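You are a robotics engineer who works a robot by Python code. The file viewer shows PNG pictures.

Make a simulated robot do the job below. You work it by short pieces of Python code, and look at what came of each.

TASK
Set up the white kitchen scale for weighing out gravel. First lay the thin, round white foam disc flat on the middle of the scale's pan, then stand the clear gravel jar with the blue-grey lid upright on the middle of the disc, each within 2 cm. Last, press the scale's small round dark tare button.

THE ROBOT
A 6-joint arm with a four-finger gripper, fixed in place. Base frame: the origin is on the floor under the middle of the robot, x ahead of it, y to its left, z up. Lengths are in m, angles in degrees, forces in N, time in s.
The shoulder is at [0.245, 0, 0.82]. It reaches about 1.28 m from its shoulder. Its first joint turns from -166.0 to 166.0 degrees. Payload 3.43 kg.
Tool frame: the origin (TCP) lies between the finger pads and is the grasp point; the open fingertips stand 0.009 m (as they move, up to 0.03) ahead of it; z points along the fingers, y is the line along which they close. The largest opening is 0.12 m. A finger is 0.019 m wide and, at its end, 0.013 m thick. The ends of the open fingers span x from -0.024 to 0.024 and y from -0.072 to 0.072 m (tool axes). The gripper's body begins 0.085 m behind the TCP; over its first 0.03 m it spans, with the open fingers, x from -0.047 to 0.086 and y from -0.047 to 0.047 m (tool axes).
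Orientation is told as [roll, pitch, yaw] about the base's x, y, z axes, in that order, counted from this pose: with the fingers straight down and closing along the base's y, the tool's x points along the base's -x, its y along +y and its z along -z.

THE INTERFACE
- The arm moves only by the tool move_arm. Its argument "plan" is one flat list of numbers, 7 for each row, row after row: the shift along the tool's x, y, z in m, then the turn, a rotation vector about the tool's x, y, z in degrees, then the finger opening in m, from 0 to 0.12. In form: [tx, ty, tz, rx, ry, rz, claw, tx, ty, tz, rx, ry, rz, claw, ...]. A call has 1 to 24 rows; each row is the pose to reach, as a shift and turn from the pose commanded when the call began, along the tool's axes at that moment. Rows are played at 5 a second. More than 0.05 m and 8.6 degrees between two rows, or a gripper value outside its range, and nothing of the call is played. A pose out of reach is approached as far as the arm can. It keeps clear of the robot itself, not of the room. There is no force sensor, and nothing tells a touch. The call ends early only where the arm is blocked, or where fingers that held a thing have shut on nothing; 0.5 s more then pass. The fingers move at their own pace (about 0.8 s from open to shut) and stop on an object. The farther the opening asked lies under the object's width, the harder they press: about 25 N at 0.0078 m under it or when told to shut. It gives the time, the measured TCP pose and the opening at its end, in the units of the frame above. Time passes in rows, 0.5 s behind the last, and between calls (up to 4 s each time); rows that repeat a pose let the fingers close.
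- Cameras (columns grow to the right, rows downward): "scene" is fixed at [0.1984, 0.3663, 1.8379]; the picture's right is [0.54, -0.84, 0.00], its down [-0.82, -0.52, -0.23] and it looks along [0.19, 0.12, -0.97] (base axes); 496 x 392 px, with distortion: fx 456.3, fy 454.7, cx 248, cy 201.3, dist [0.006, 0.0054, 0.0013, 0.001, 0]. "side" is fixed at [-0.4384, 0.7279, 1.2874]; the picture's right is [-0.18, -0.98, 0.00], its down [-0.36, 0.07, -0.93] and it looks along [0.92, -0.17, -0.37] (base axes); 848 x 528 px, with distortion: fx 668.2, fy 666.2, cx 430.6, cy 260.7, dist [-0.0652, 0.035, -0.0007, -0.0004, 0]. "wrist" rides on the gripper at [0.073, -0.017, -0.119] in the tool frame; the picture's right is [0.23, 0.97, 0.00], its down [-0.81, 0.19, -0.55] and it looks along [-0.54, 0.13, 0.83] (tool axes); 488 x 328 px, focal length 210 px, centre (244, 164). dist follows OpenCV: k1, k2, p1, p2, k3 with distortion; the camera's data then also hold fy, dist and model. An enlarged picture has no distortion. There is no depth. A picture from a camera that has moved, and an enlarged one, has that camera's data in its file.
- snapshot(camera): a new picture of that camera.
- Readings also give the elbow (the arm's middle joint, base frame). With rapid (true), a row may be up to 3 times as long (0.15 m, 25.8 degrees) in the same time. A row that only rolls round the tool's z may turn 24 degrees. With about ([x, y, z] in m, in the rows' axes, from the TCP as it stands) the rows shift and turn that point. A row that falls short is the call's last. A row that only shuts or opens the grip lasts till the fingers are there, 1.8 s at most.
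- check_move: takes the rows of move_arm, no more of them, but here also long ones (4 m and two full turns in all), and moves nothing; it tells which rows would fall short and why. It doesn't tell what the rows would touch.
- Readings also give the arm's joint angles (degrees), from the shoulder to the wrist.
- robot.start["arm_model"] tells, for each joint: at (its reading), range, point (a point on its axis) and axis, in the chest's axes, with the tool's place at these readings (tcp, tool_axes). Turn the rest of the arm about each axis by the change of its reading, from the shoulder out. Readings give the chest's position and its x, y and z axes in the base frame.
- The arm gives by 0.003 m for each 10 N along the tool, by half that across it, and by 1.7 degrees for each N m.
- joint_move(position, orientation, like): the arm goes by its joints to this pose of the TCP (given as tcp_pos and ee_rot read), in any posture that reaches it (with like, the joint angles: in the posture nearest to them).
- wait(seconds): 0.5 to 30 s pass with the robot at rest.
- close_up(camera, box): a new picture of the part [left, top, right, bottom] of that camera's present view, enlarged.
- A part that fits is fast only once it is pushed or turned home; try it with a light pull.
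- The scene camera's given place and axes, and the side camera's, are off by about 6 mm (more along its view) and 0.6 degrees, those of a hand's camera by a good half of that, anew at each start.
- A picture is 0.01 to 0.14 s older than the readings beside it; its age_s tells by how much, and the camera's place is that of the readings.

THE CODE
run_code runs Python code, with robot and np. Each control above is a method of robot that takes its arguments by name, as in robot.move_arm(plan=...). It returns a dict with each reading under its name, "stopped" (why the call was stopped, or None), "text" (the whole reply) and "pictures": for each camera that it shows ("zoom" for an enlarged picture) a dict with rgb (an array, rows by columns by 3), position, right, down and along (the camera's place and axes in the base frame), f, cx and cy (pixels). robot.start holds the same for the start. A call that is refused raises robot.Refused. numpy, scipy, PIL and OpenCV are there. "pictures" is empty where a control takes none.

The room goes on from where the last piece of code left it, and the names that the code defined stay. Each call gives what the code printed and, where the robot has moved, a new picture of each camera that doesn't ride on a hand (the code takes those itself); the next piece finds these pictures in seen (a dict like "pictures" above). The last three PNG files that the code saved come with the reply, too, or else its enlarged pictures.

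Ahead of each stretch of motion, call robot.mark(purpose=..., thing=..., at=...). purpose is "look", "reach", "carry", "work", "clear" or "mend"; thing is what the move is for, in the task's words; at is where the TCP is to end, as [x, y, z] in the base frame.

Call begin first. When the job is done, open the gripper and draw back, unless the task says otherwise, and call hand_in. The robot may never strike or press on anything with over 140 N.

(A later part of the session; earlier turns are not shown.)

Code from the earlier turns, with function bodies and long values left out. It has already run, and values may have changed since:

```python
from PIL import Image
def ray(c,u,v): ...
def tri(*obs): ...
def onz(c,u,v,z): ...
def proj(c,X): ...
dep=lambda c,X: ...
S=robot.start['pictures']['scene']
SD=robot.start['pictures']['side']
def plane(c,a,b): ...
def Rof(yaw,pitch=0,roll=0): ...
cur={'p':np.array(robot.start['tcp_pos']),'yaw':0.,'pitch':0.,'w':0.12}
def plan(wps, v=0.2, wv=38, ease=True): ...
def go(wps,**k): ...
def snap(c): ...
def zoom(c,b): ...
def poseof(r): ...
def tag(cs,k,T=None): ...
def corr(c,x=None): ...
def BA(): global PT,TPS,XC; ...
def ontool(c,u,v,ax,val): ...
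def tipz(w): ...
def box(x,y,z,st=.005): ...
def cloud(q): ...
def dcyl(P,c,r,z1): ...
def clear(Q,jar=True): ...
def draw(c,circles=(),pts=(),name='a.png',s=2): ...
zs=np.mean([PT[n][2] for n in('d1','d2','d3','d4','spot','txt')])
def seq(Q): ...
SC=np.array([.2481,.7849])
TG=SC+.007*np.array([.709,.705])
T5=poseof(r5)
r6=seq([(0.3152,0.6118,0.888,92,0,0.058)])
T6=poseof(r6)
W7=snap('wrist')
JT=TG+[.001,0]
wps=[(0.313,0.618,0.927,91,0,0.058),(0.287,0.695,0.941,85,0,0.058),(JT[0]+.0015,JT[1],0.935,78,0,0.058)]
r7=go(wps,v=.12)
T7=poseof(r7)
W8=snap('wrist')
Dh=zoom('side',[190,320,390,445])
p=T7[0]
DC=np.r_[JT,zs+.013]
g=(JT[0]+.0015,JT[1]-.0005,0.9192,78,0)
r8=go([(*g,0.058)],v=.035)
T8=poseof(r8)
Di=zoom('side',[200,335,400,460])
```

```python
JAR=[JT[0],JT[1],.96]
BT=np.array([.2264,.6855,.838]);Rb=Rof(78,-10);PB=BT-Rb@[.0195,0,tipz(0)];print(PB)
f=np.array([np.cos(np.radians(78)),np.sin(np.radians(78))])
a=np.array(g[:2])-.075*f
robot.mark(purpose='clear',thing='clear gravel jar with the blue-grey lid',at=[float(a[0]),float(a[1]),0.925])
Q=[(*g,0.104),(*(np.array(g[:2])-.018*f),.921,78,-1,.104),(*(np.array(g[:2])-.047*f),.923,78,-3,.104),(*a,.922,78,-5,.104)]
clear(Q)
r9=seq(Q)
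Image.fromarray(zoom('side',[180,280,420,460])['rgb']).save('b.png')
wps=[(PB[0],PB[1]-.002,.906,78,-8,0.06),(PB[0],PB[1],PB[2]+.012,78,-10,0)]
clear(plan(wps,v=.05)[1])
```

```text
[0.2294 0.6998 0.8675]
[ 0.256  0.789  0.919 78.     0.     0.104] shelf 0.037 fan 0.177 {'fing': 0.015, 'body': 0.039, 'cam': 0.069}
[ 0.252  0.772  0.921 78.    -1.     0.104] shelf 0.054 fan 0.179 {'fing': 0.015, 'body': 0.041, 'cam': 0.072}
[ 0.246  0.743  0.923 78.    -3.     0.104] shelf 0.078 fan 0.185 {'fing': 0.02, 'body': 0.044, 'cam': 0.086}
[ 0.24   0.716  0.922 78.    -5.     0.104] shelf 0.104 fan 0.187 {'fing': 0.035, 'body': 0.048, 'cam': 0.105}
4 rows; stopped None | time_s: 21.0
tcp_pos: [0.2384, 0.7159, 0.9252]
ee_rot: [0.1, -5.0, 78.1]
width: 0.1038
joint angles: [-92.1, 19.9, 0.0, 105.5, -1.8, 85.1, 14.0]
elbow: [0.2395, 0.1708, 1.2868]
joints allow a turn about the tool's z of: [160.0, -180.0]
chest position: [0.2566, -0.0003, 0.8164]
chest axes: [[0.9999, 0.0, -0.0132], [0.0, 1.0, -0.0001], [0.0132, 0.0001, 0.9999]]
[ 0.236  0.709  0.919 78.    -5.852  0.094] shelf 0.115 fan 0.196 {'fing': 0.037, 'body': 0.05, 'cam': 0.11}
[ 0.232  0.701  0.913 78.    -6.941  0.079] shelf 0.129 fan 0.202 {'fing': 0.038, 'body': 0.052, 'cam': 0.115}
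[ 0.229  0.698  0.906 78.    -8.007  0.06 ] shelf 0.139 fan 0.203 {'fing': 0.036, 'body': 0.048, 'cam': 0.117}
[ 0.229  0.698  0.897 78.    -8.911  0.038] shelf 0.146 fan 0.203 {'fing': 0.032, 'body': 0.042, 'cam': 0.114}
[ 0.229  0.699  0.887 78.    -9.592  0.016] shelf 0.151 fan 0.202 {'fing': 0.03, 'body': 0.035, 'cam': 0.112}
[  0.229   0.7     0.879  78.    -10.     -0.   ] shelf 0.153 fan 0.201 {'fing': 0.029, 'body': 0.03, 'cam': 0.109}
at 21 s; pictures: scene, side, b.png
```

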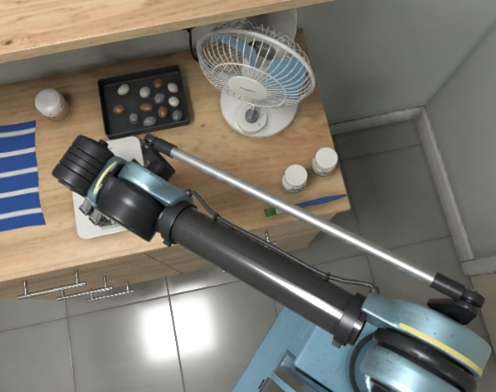

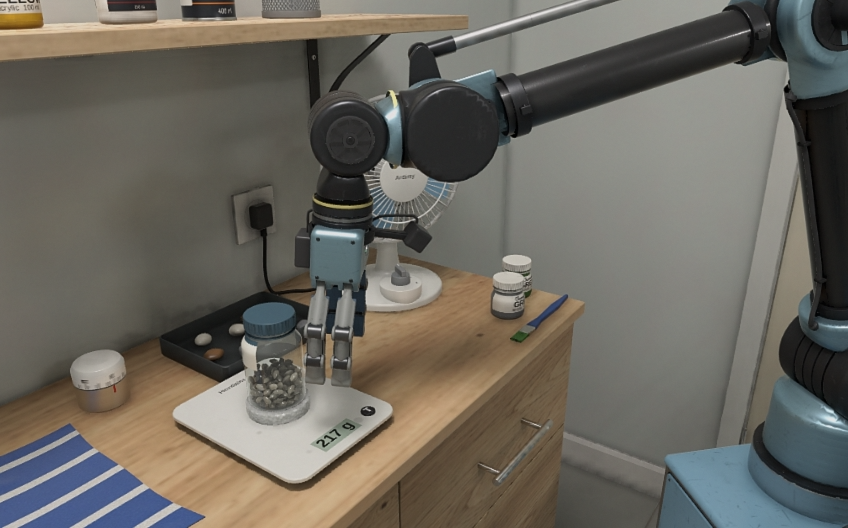

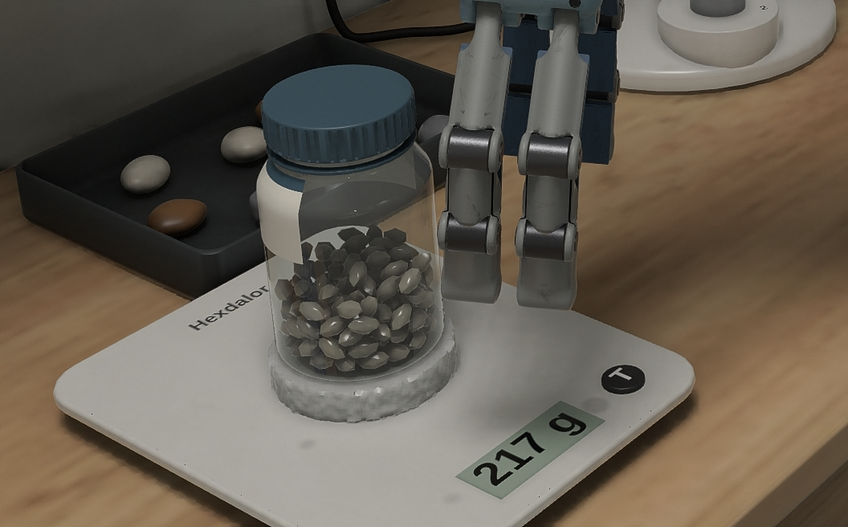

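```python
robot.mark(purpose='reach',thing="scale's tare button",at=[float(x) for x in PB])
r10=go([(PB[0]+.001,PB[1]-.002,.904,78,-8,0.05),(PB[0]+.001,PB[1],PB[2]+.009,78,-10,0)],v=.05);T10=poseof(r10)
W9=zoom('wrist',[170,60,320,161]);Dj=zoom('side',[300,350,440,450]);tag([W9],2,T10);tag([Dj],1,T10)
tp=T10[0]+T10[1]@[.0195,0,tipz(0)];print(tp)
draw(W9,[(BT,.0085)],[tp],name='w.png');draw(Dj,[(BT,.0085)],[tp,np.r_[tp[:2],BT[2]]],name='b.png',s=1)
```

```text
6 rows; stopped None | time_s: 22.7
tcp_pos: [0.2302, 0.7, 0.8781]
ee_rot: [0.3, -10.1, 78.1]
width: 0.0
joint angles: [-93.3, 17.9, 0.0, 113.1, -3.2, 80.3, 15.4]
elbow: [0.2347, 0.1513, 1.2942]
joints allow a turn about the tool's z of: [150.0, -180.0]
chest position: [0.2566, -0.0003, 0.8164]
chest axes: [[0.9999, 0.0, -0.0132], [0.0, 1.0, -0.0001], [0.0132, 0.0001, 0.9999]]
[0.2271 0.6858 0.8486]
at 23 s; pictures: scene, side, w.png, b.png
```

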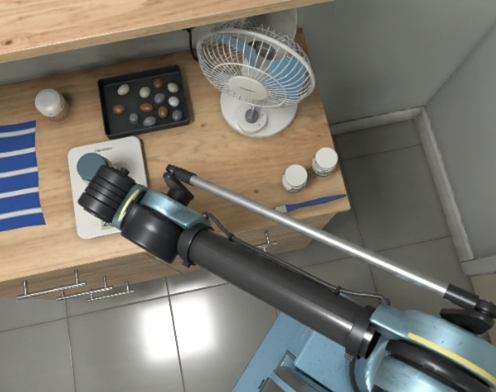

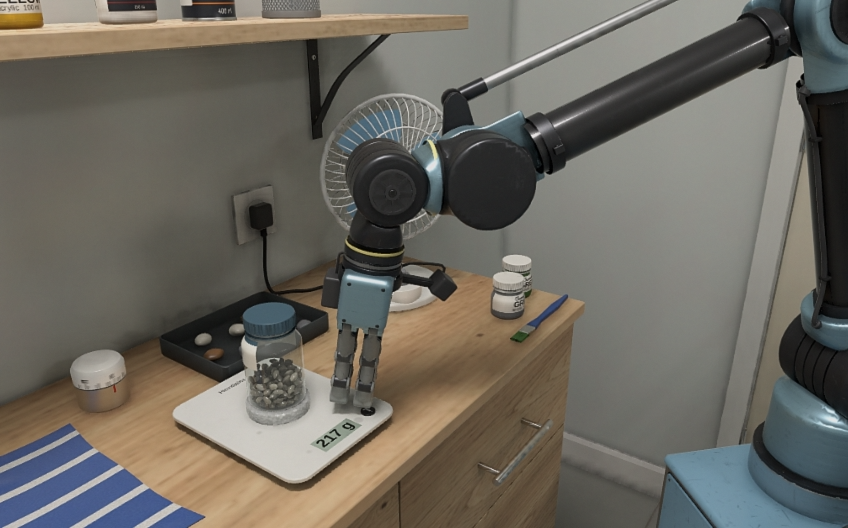

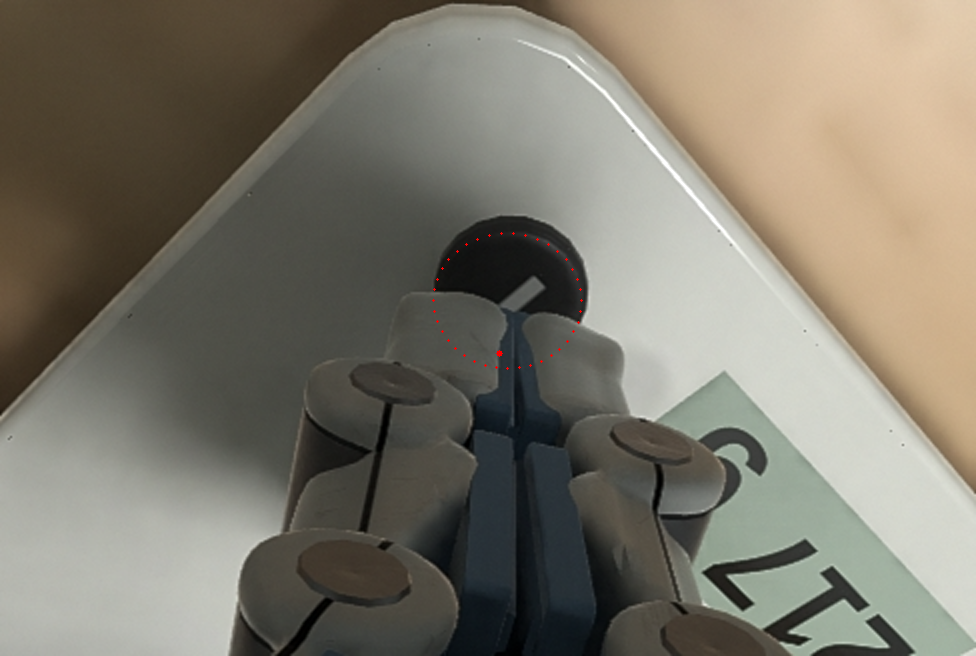

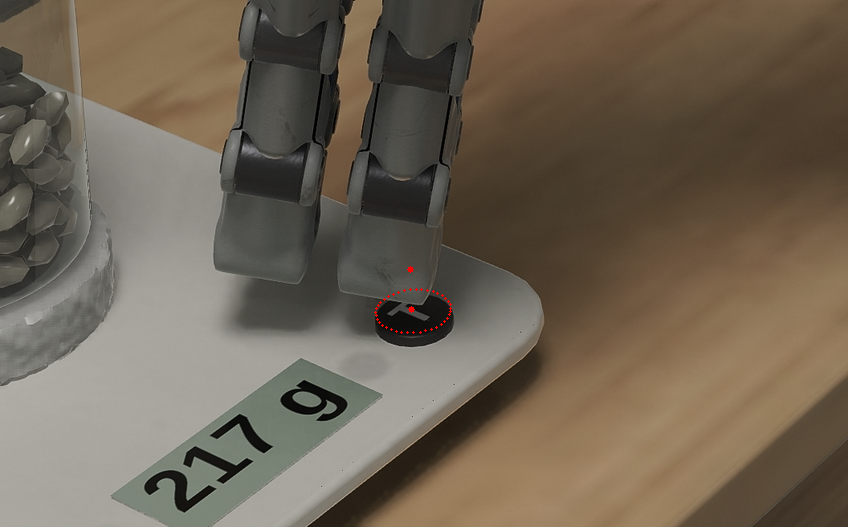

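```python
print(ontool(Dj,418,304,1,.011))
robot.mark(purpose='work',thing="scale's tare button",at=[float(PB[0]),float(PB[1]),float(PB[2]-.003)])
x,y,z=cur['p']
r11=seq([(x-.0003,y,z-.006,78,-10,0),(x-.0005,y,z-.011,78,-10,0),(x-.0005,y,z-.0148,78,-10,0)])
Image.fromarray(zoom('side',[300,350,440,450])['rgb']).save('b.png');Image.fromarray(zoom('wrist',[170,60,320,161])['rgb']).save('w.png')
```

```text
[0.0228 0.011  0.0277]
3 rows; stopped None | time_s: 23.4
tcp_pos: [0.2284, 0.7002, 0.8673]
ee_rot: [0.3, -10.0, 78.1]
width: 0.0
joint angles: [-93.3, 18.4, 0.0, 114.4, -3.2, 80.4, 15.4]
elbow: [0.2336, 0.1567, 1.2925]
joints allow a turn about the tool's z of: [150.0, -180.0]
chest position: [0.2566, -0.0005, 0.8164]
chest axes: [[0.9999, 0.0, -0.0132], [0.0, 1.0, 0.0002], [0.0132, -0.0002, 0.9999]]
at 23 s; pictures: scene, side, b.png, w.png
```

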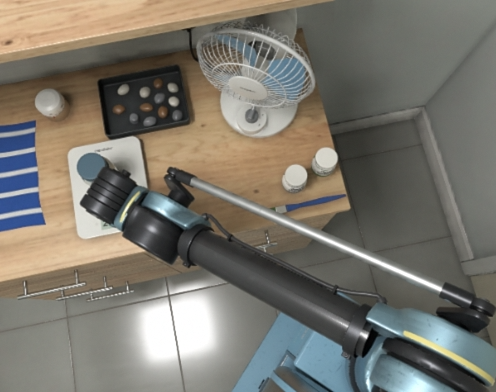

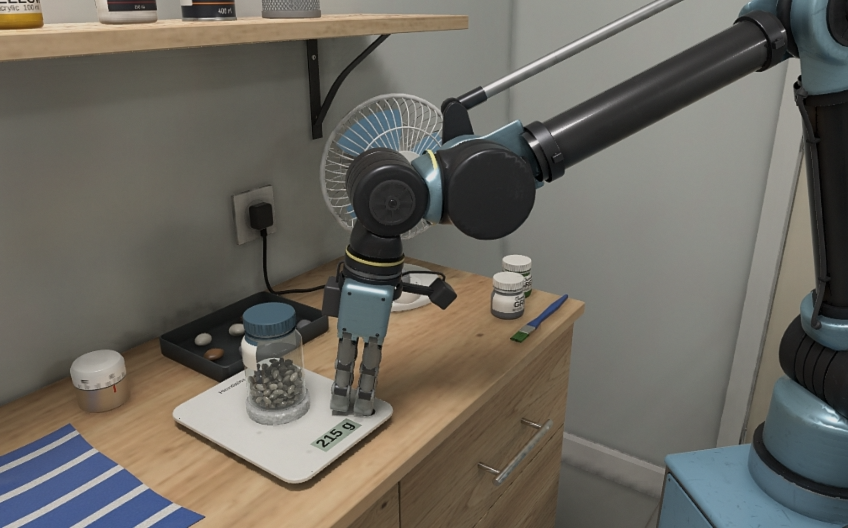

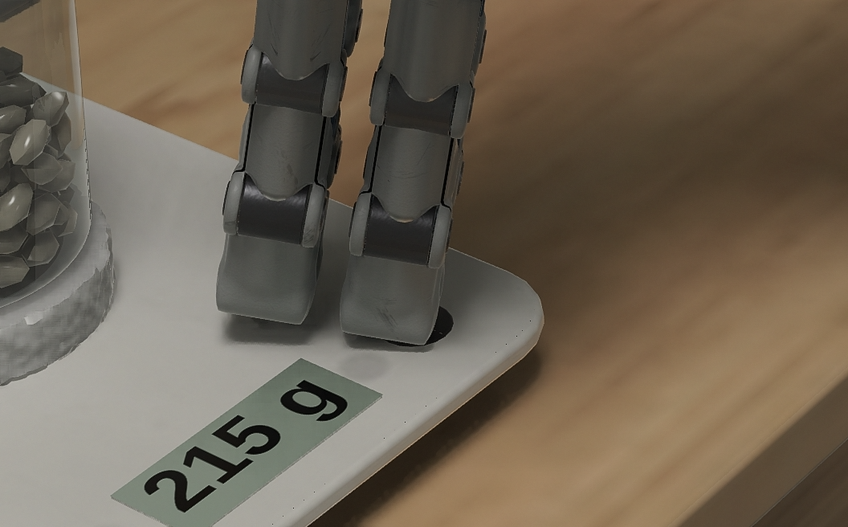

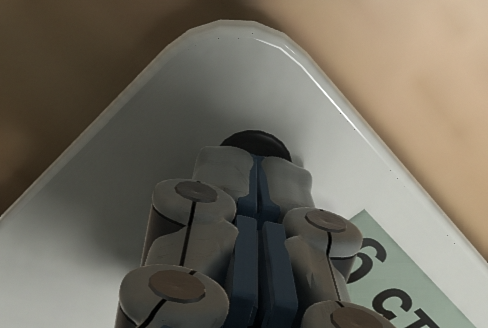

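```python
x,y,z=cur['p']
robot.mark(purpose='clear',thing="scale's tare button",at=[float(x),float(y-.004),0.895])
r12=seq([(x,y,z+.013,78,-10,0),(x,y-.004,z+.032,78,-10,0)])
Image.fromarray(zoom('side',[300,350,440,450])['rgb']).save('b.png')
```

```text
2 rows; stopped None | time_s: 24.4
tcp_pos: [0.2272, 0.6966, 0.8957]
ee_rot: [0.3, -10.1, 78.1]
width: 0.0
joint angles: [-93.5, 16.7, 0.0, 111.1, -3.2, 80.3, 15.6]
elbow: [0.2367, 0.1431, 1.2977]
joints allow a turn about the tool's z of: [150.0, -180.0]
chest position: [0.2566, -0.0003, 0.8164]
chest axes: [[0.9999, 0.0, -0.0132], [0.0, 1.0, -0.0001], [0.0132, 0.0001, 0.9999]]
at 24 s; pictures: scene, side, b.png
```

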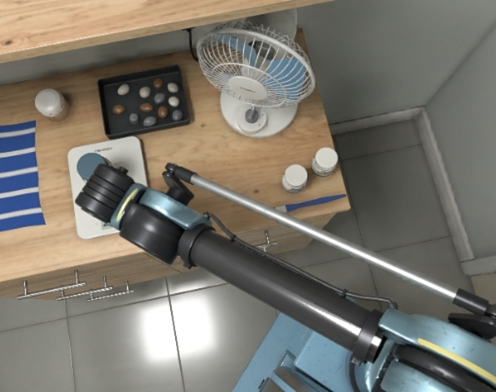

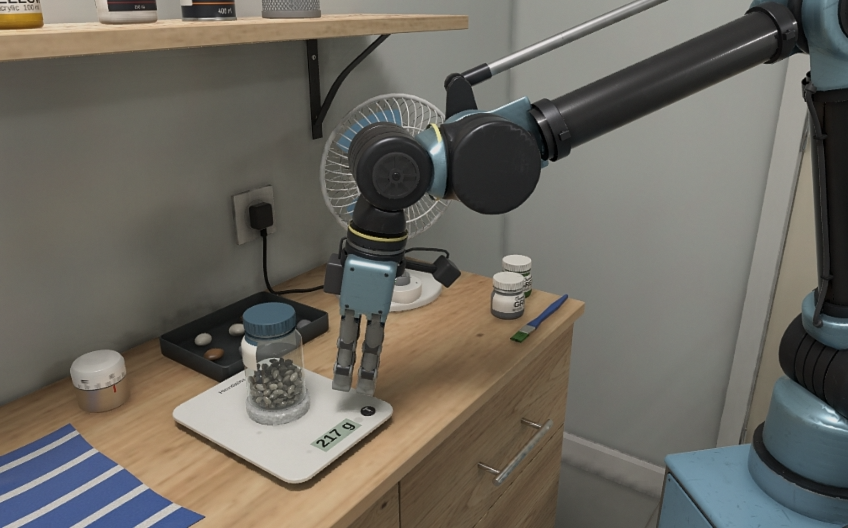

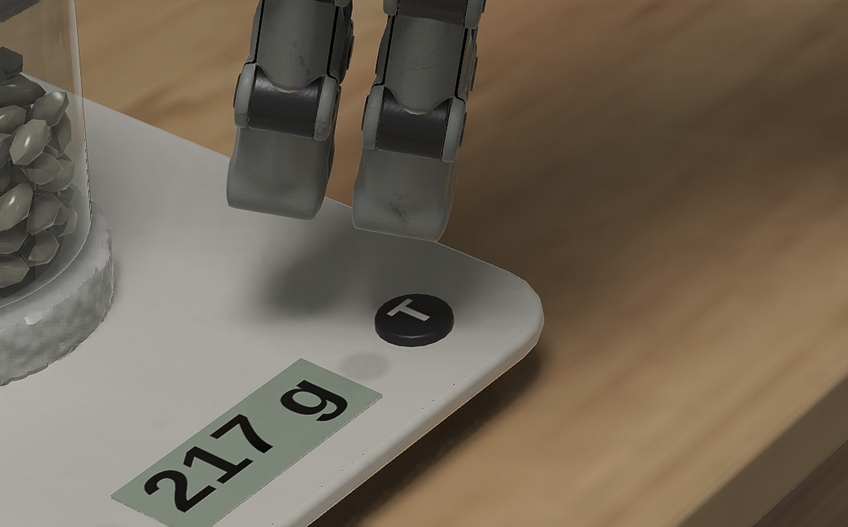

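```python
Image.fromarray(zoom('side',[300,350,440,450])['rgb']).save('a.png')
r=robot.wait(seconds=1.0);print(r['text'])
Image.fromarray(zoom('side',[300,350,440,450])['rgb']).save('b.png')
```

```text
time_s: 25.4
tcp_pos: [0.2278, 0.6951, 0.8959]
ee_rot: [0.3, -10.1, 78.1]
width: 0.0
joint angles: [-93.4, 16.7, 0.0, 111.1, -3.2, 80.3, 15.6]
elbow: [0.2367, 0.1431, 1.2977]
chest position: [0.2566, -0.0003, 0.8164]
chest axes: [[0.9999, 0.0, -0.0132], [0.0, 1.0, -0.0001], [0.0132, 0.0001, 0.9999]]
at 25 s; pictures: scene, side, a.png, b.png
```

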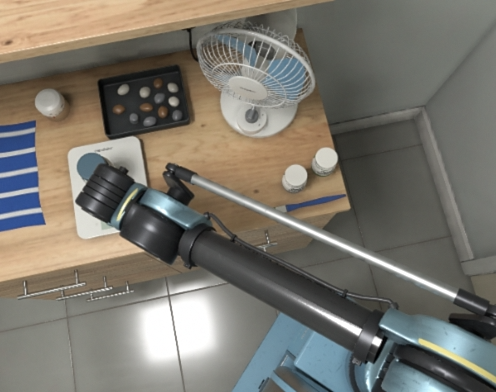

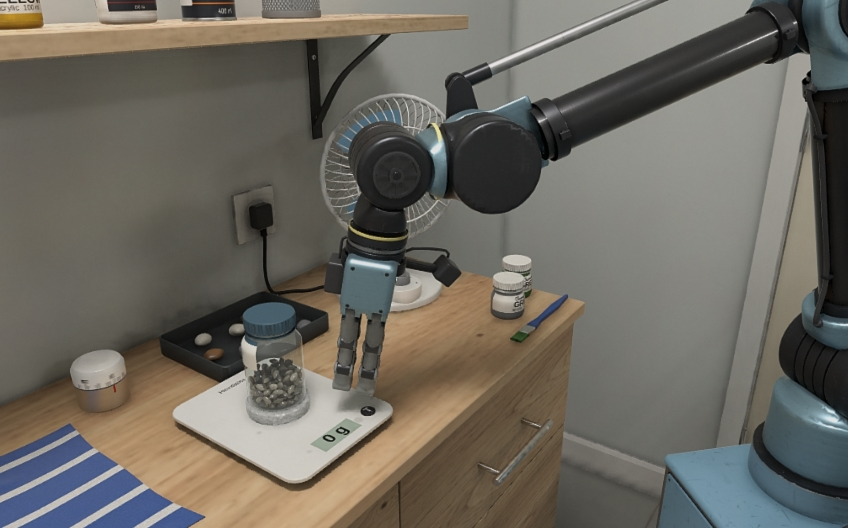

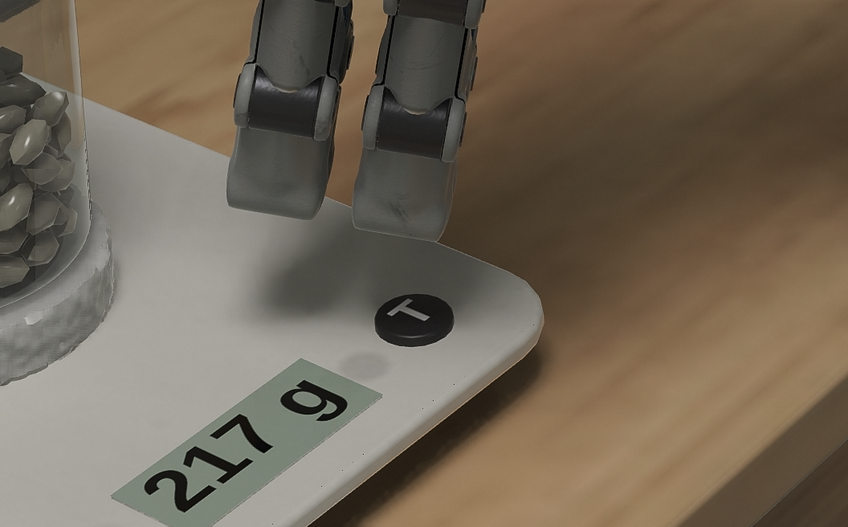

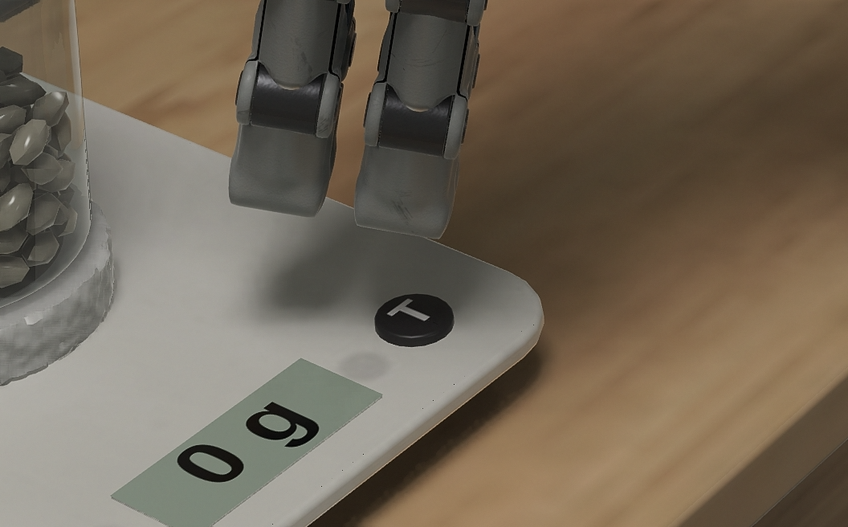

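```python
robot.mark(purpose='clear',thing='white kitchen scale',at=[0.26,0.55,1.0])
r13=go([(0.26,0.55,1.0,78,-10,0.12)],v=.16);T13=poseof(r13)
Se=zoom('scene',[55,128,175,248]);Dk=zoom('side',[160,290,420,490]);tag([Se],0,T13);tag([Dk],1,T13)
LT=np.r_[JT,zs+.013+.111]
draw(Se,[(DC,.0375),(LT,.029)],name='a.png');draw(Dk,[(DC,.0375),(LT,.029)],name='b.png',s=1)
print('target from pan centre',np.linalg.norm(JT-SC))
```

```text
6 rows; stopped None | time_s: 27.7
tcp_pos: [0.26, 0.5507, 1.0025]
ee_rot: [0.1, -10.3, 78.1]
width: 0.1202
joint angles: [-91.2, -3.2, 0.0, 99.5, -3.0, 79.9, 13.3]
elbow: [0.2447, -0.0249, 1.3161]
joints allow a turn about the tool's z of: [160.0, -180.0]
chest position: [0.2566, -0.0004, 0.8164]
chest axes: [[0.9999, 0.0, -0.0132], [0.0, 1.0, -0.0001], [0.0132, 0.0001, 0.9999]]
target from pan centre 0.007740258006035727
at 28 s; pictures: scene, side, a.png, b.png
```

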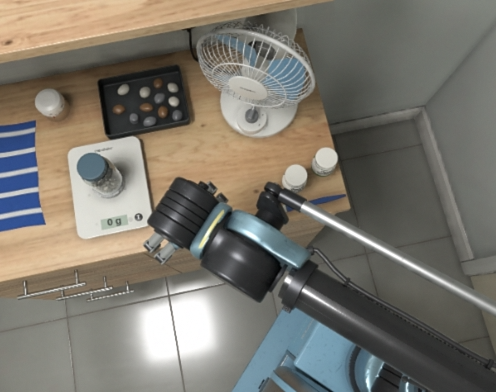

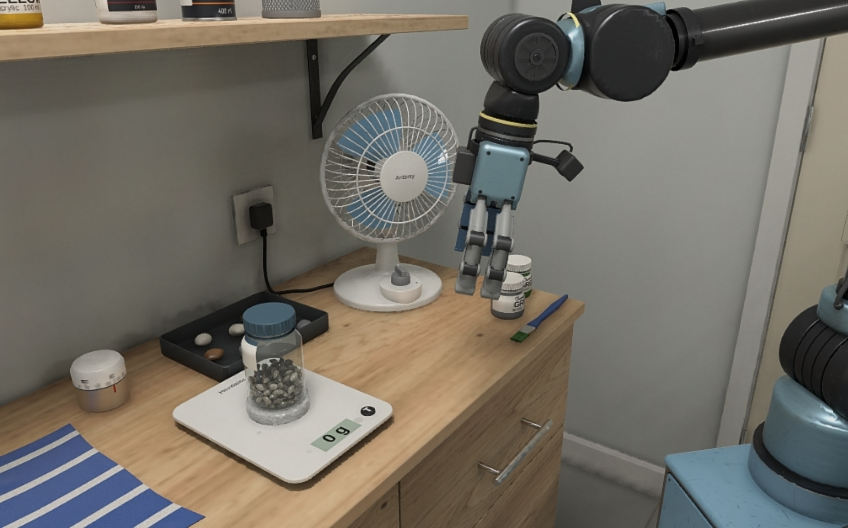

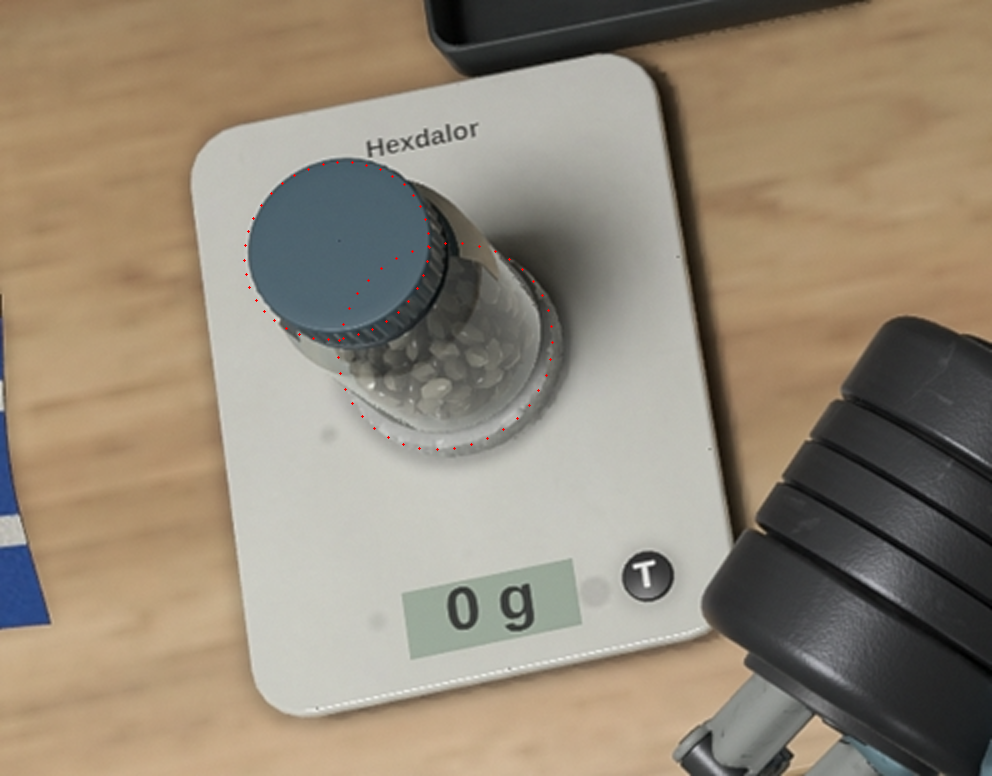

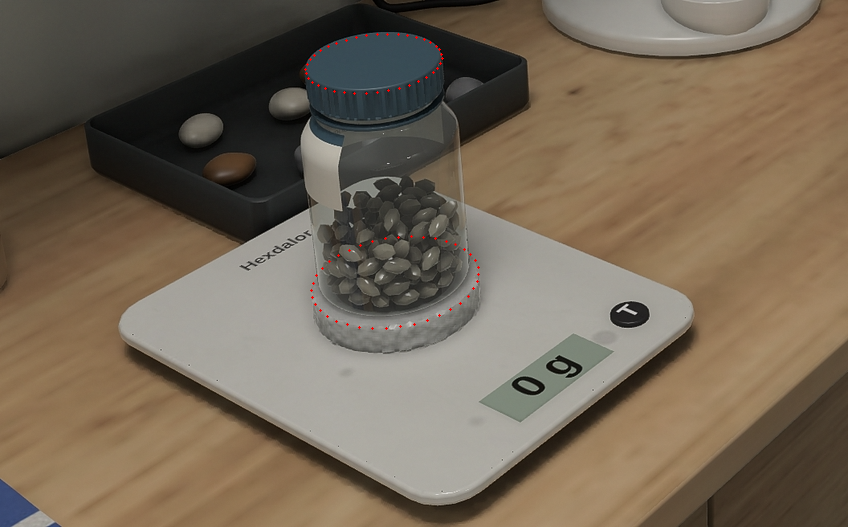

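Request:
hand_in()

```text
Handed in.
```

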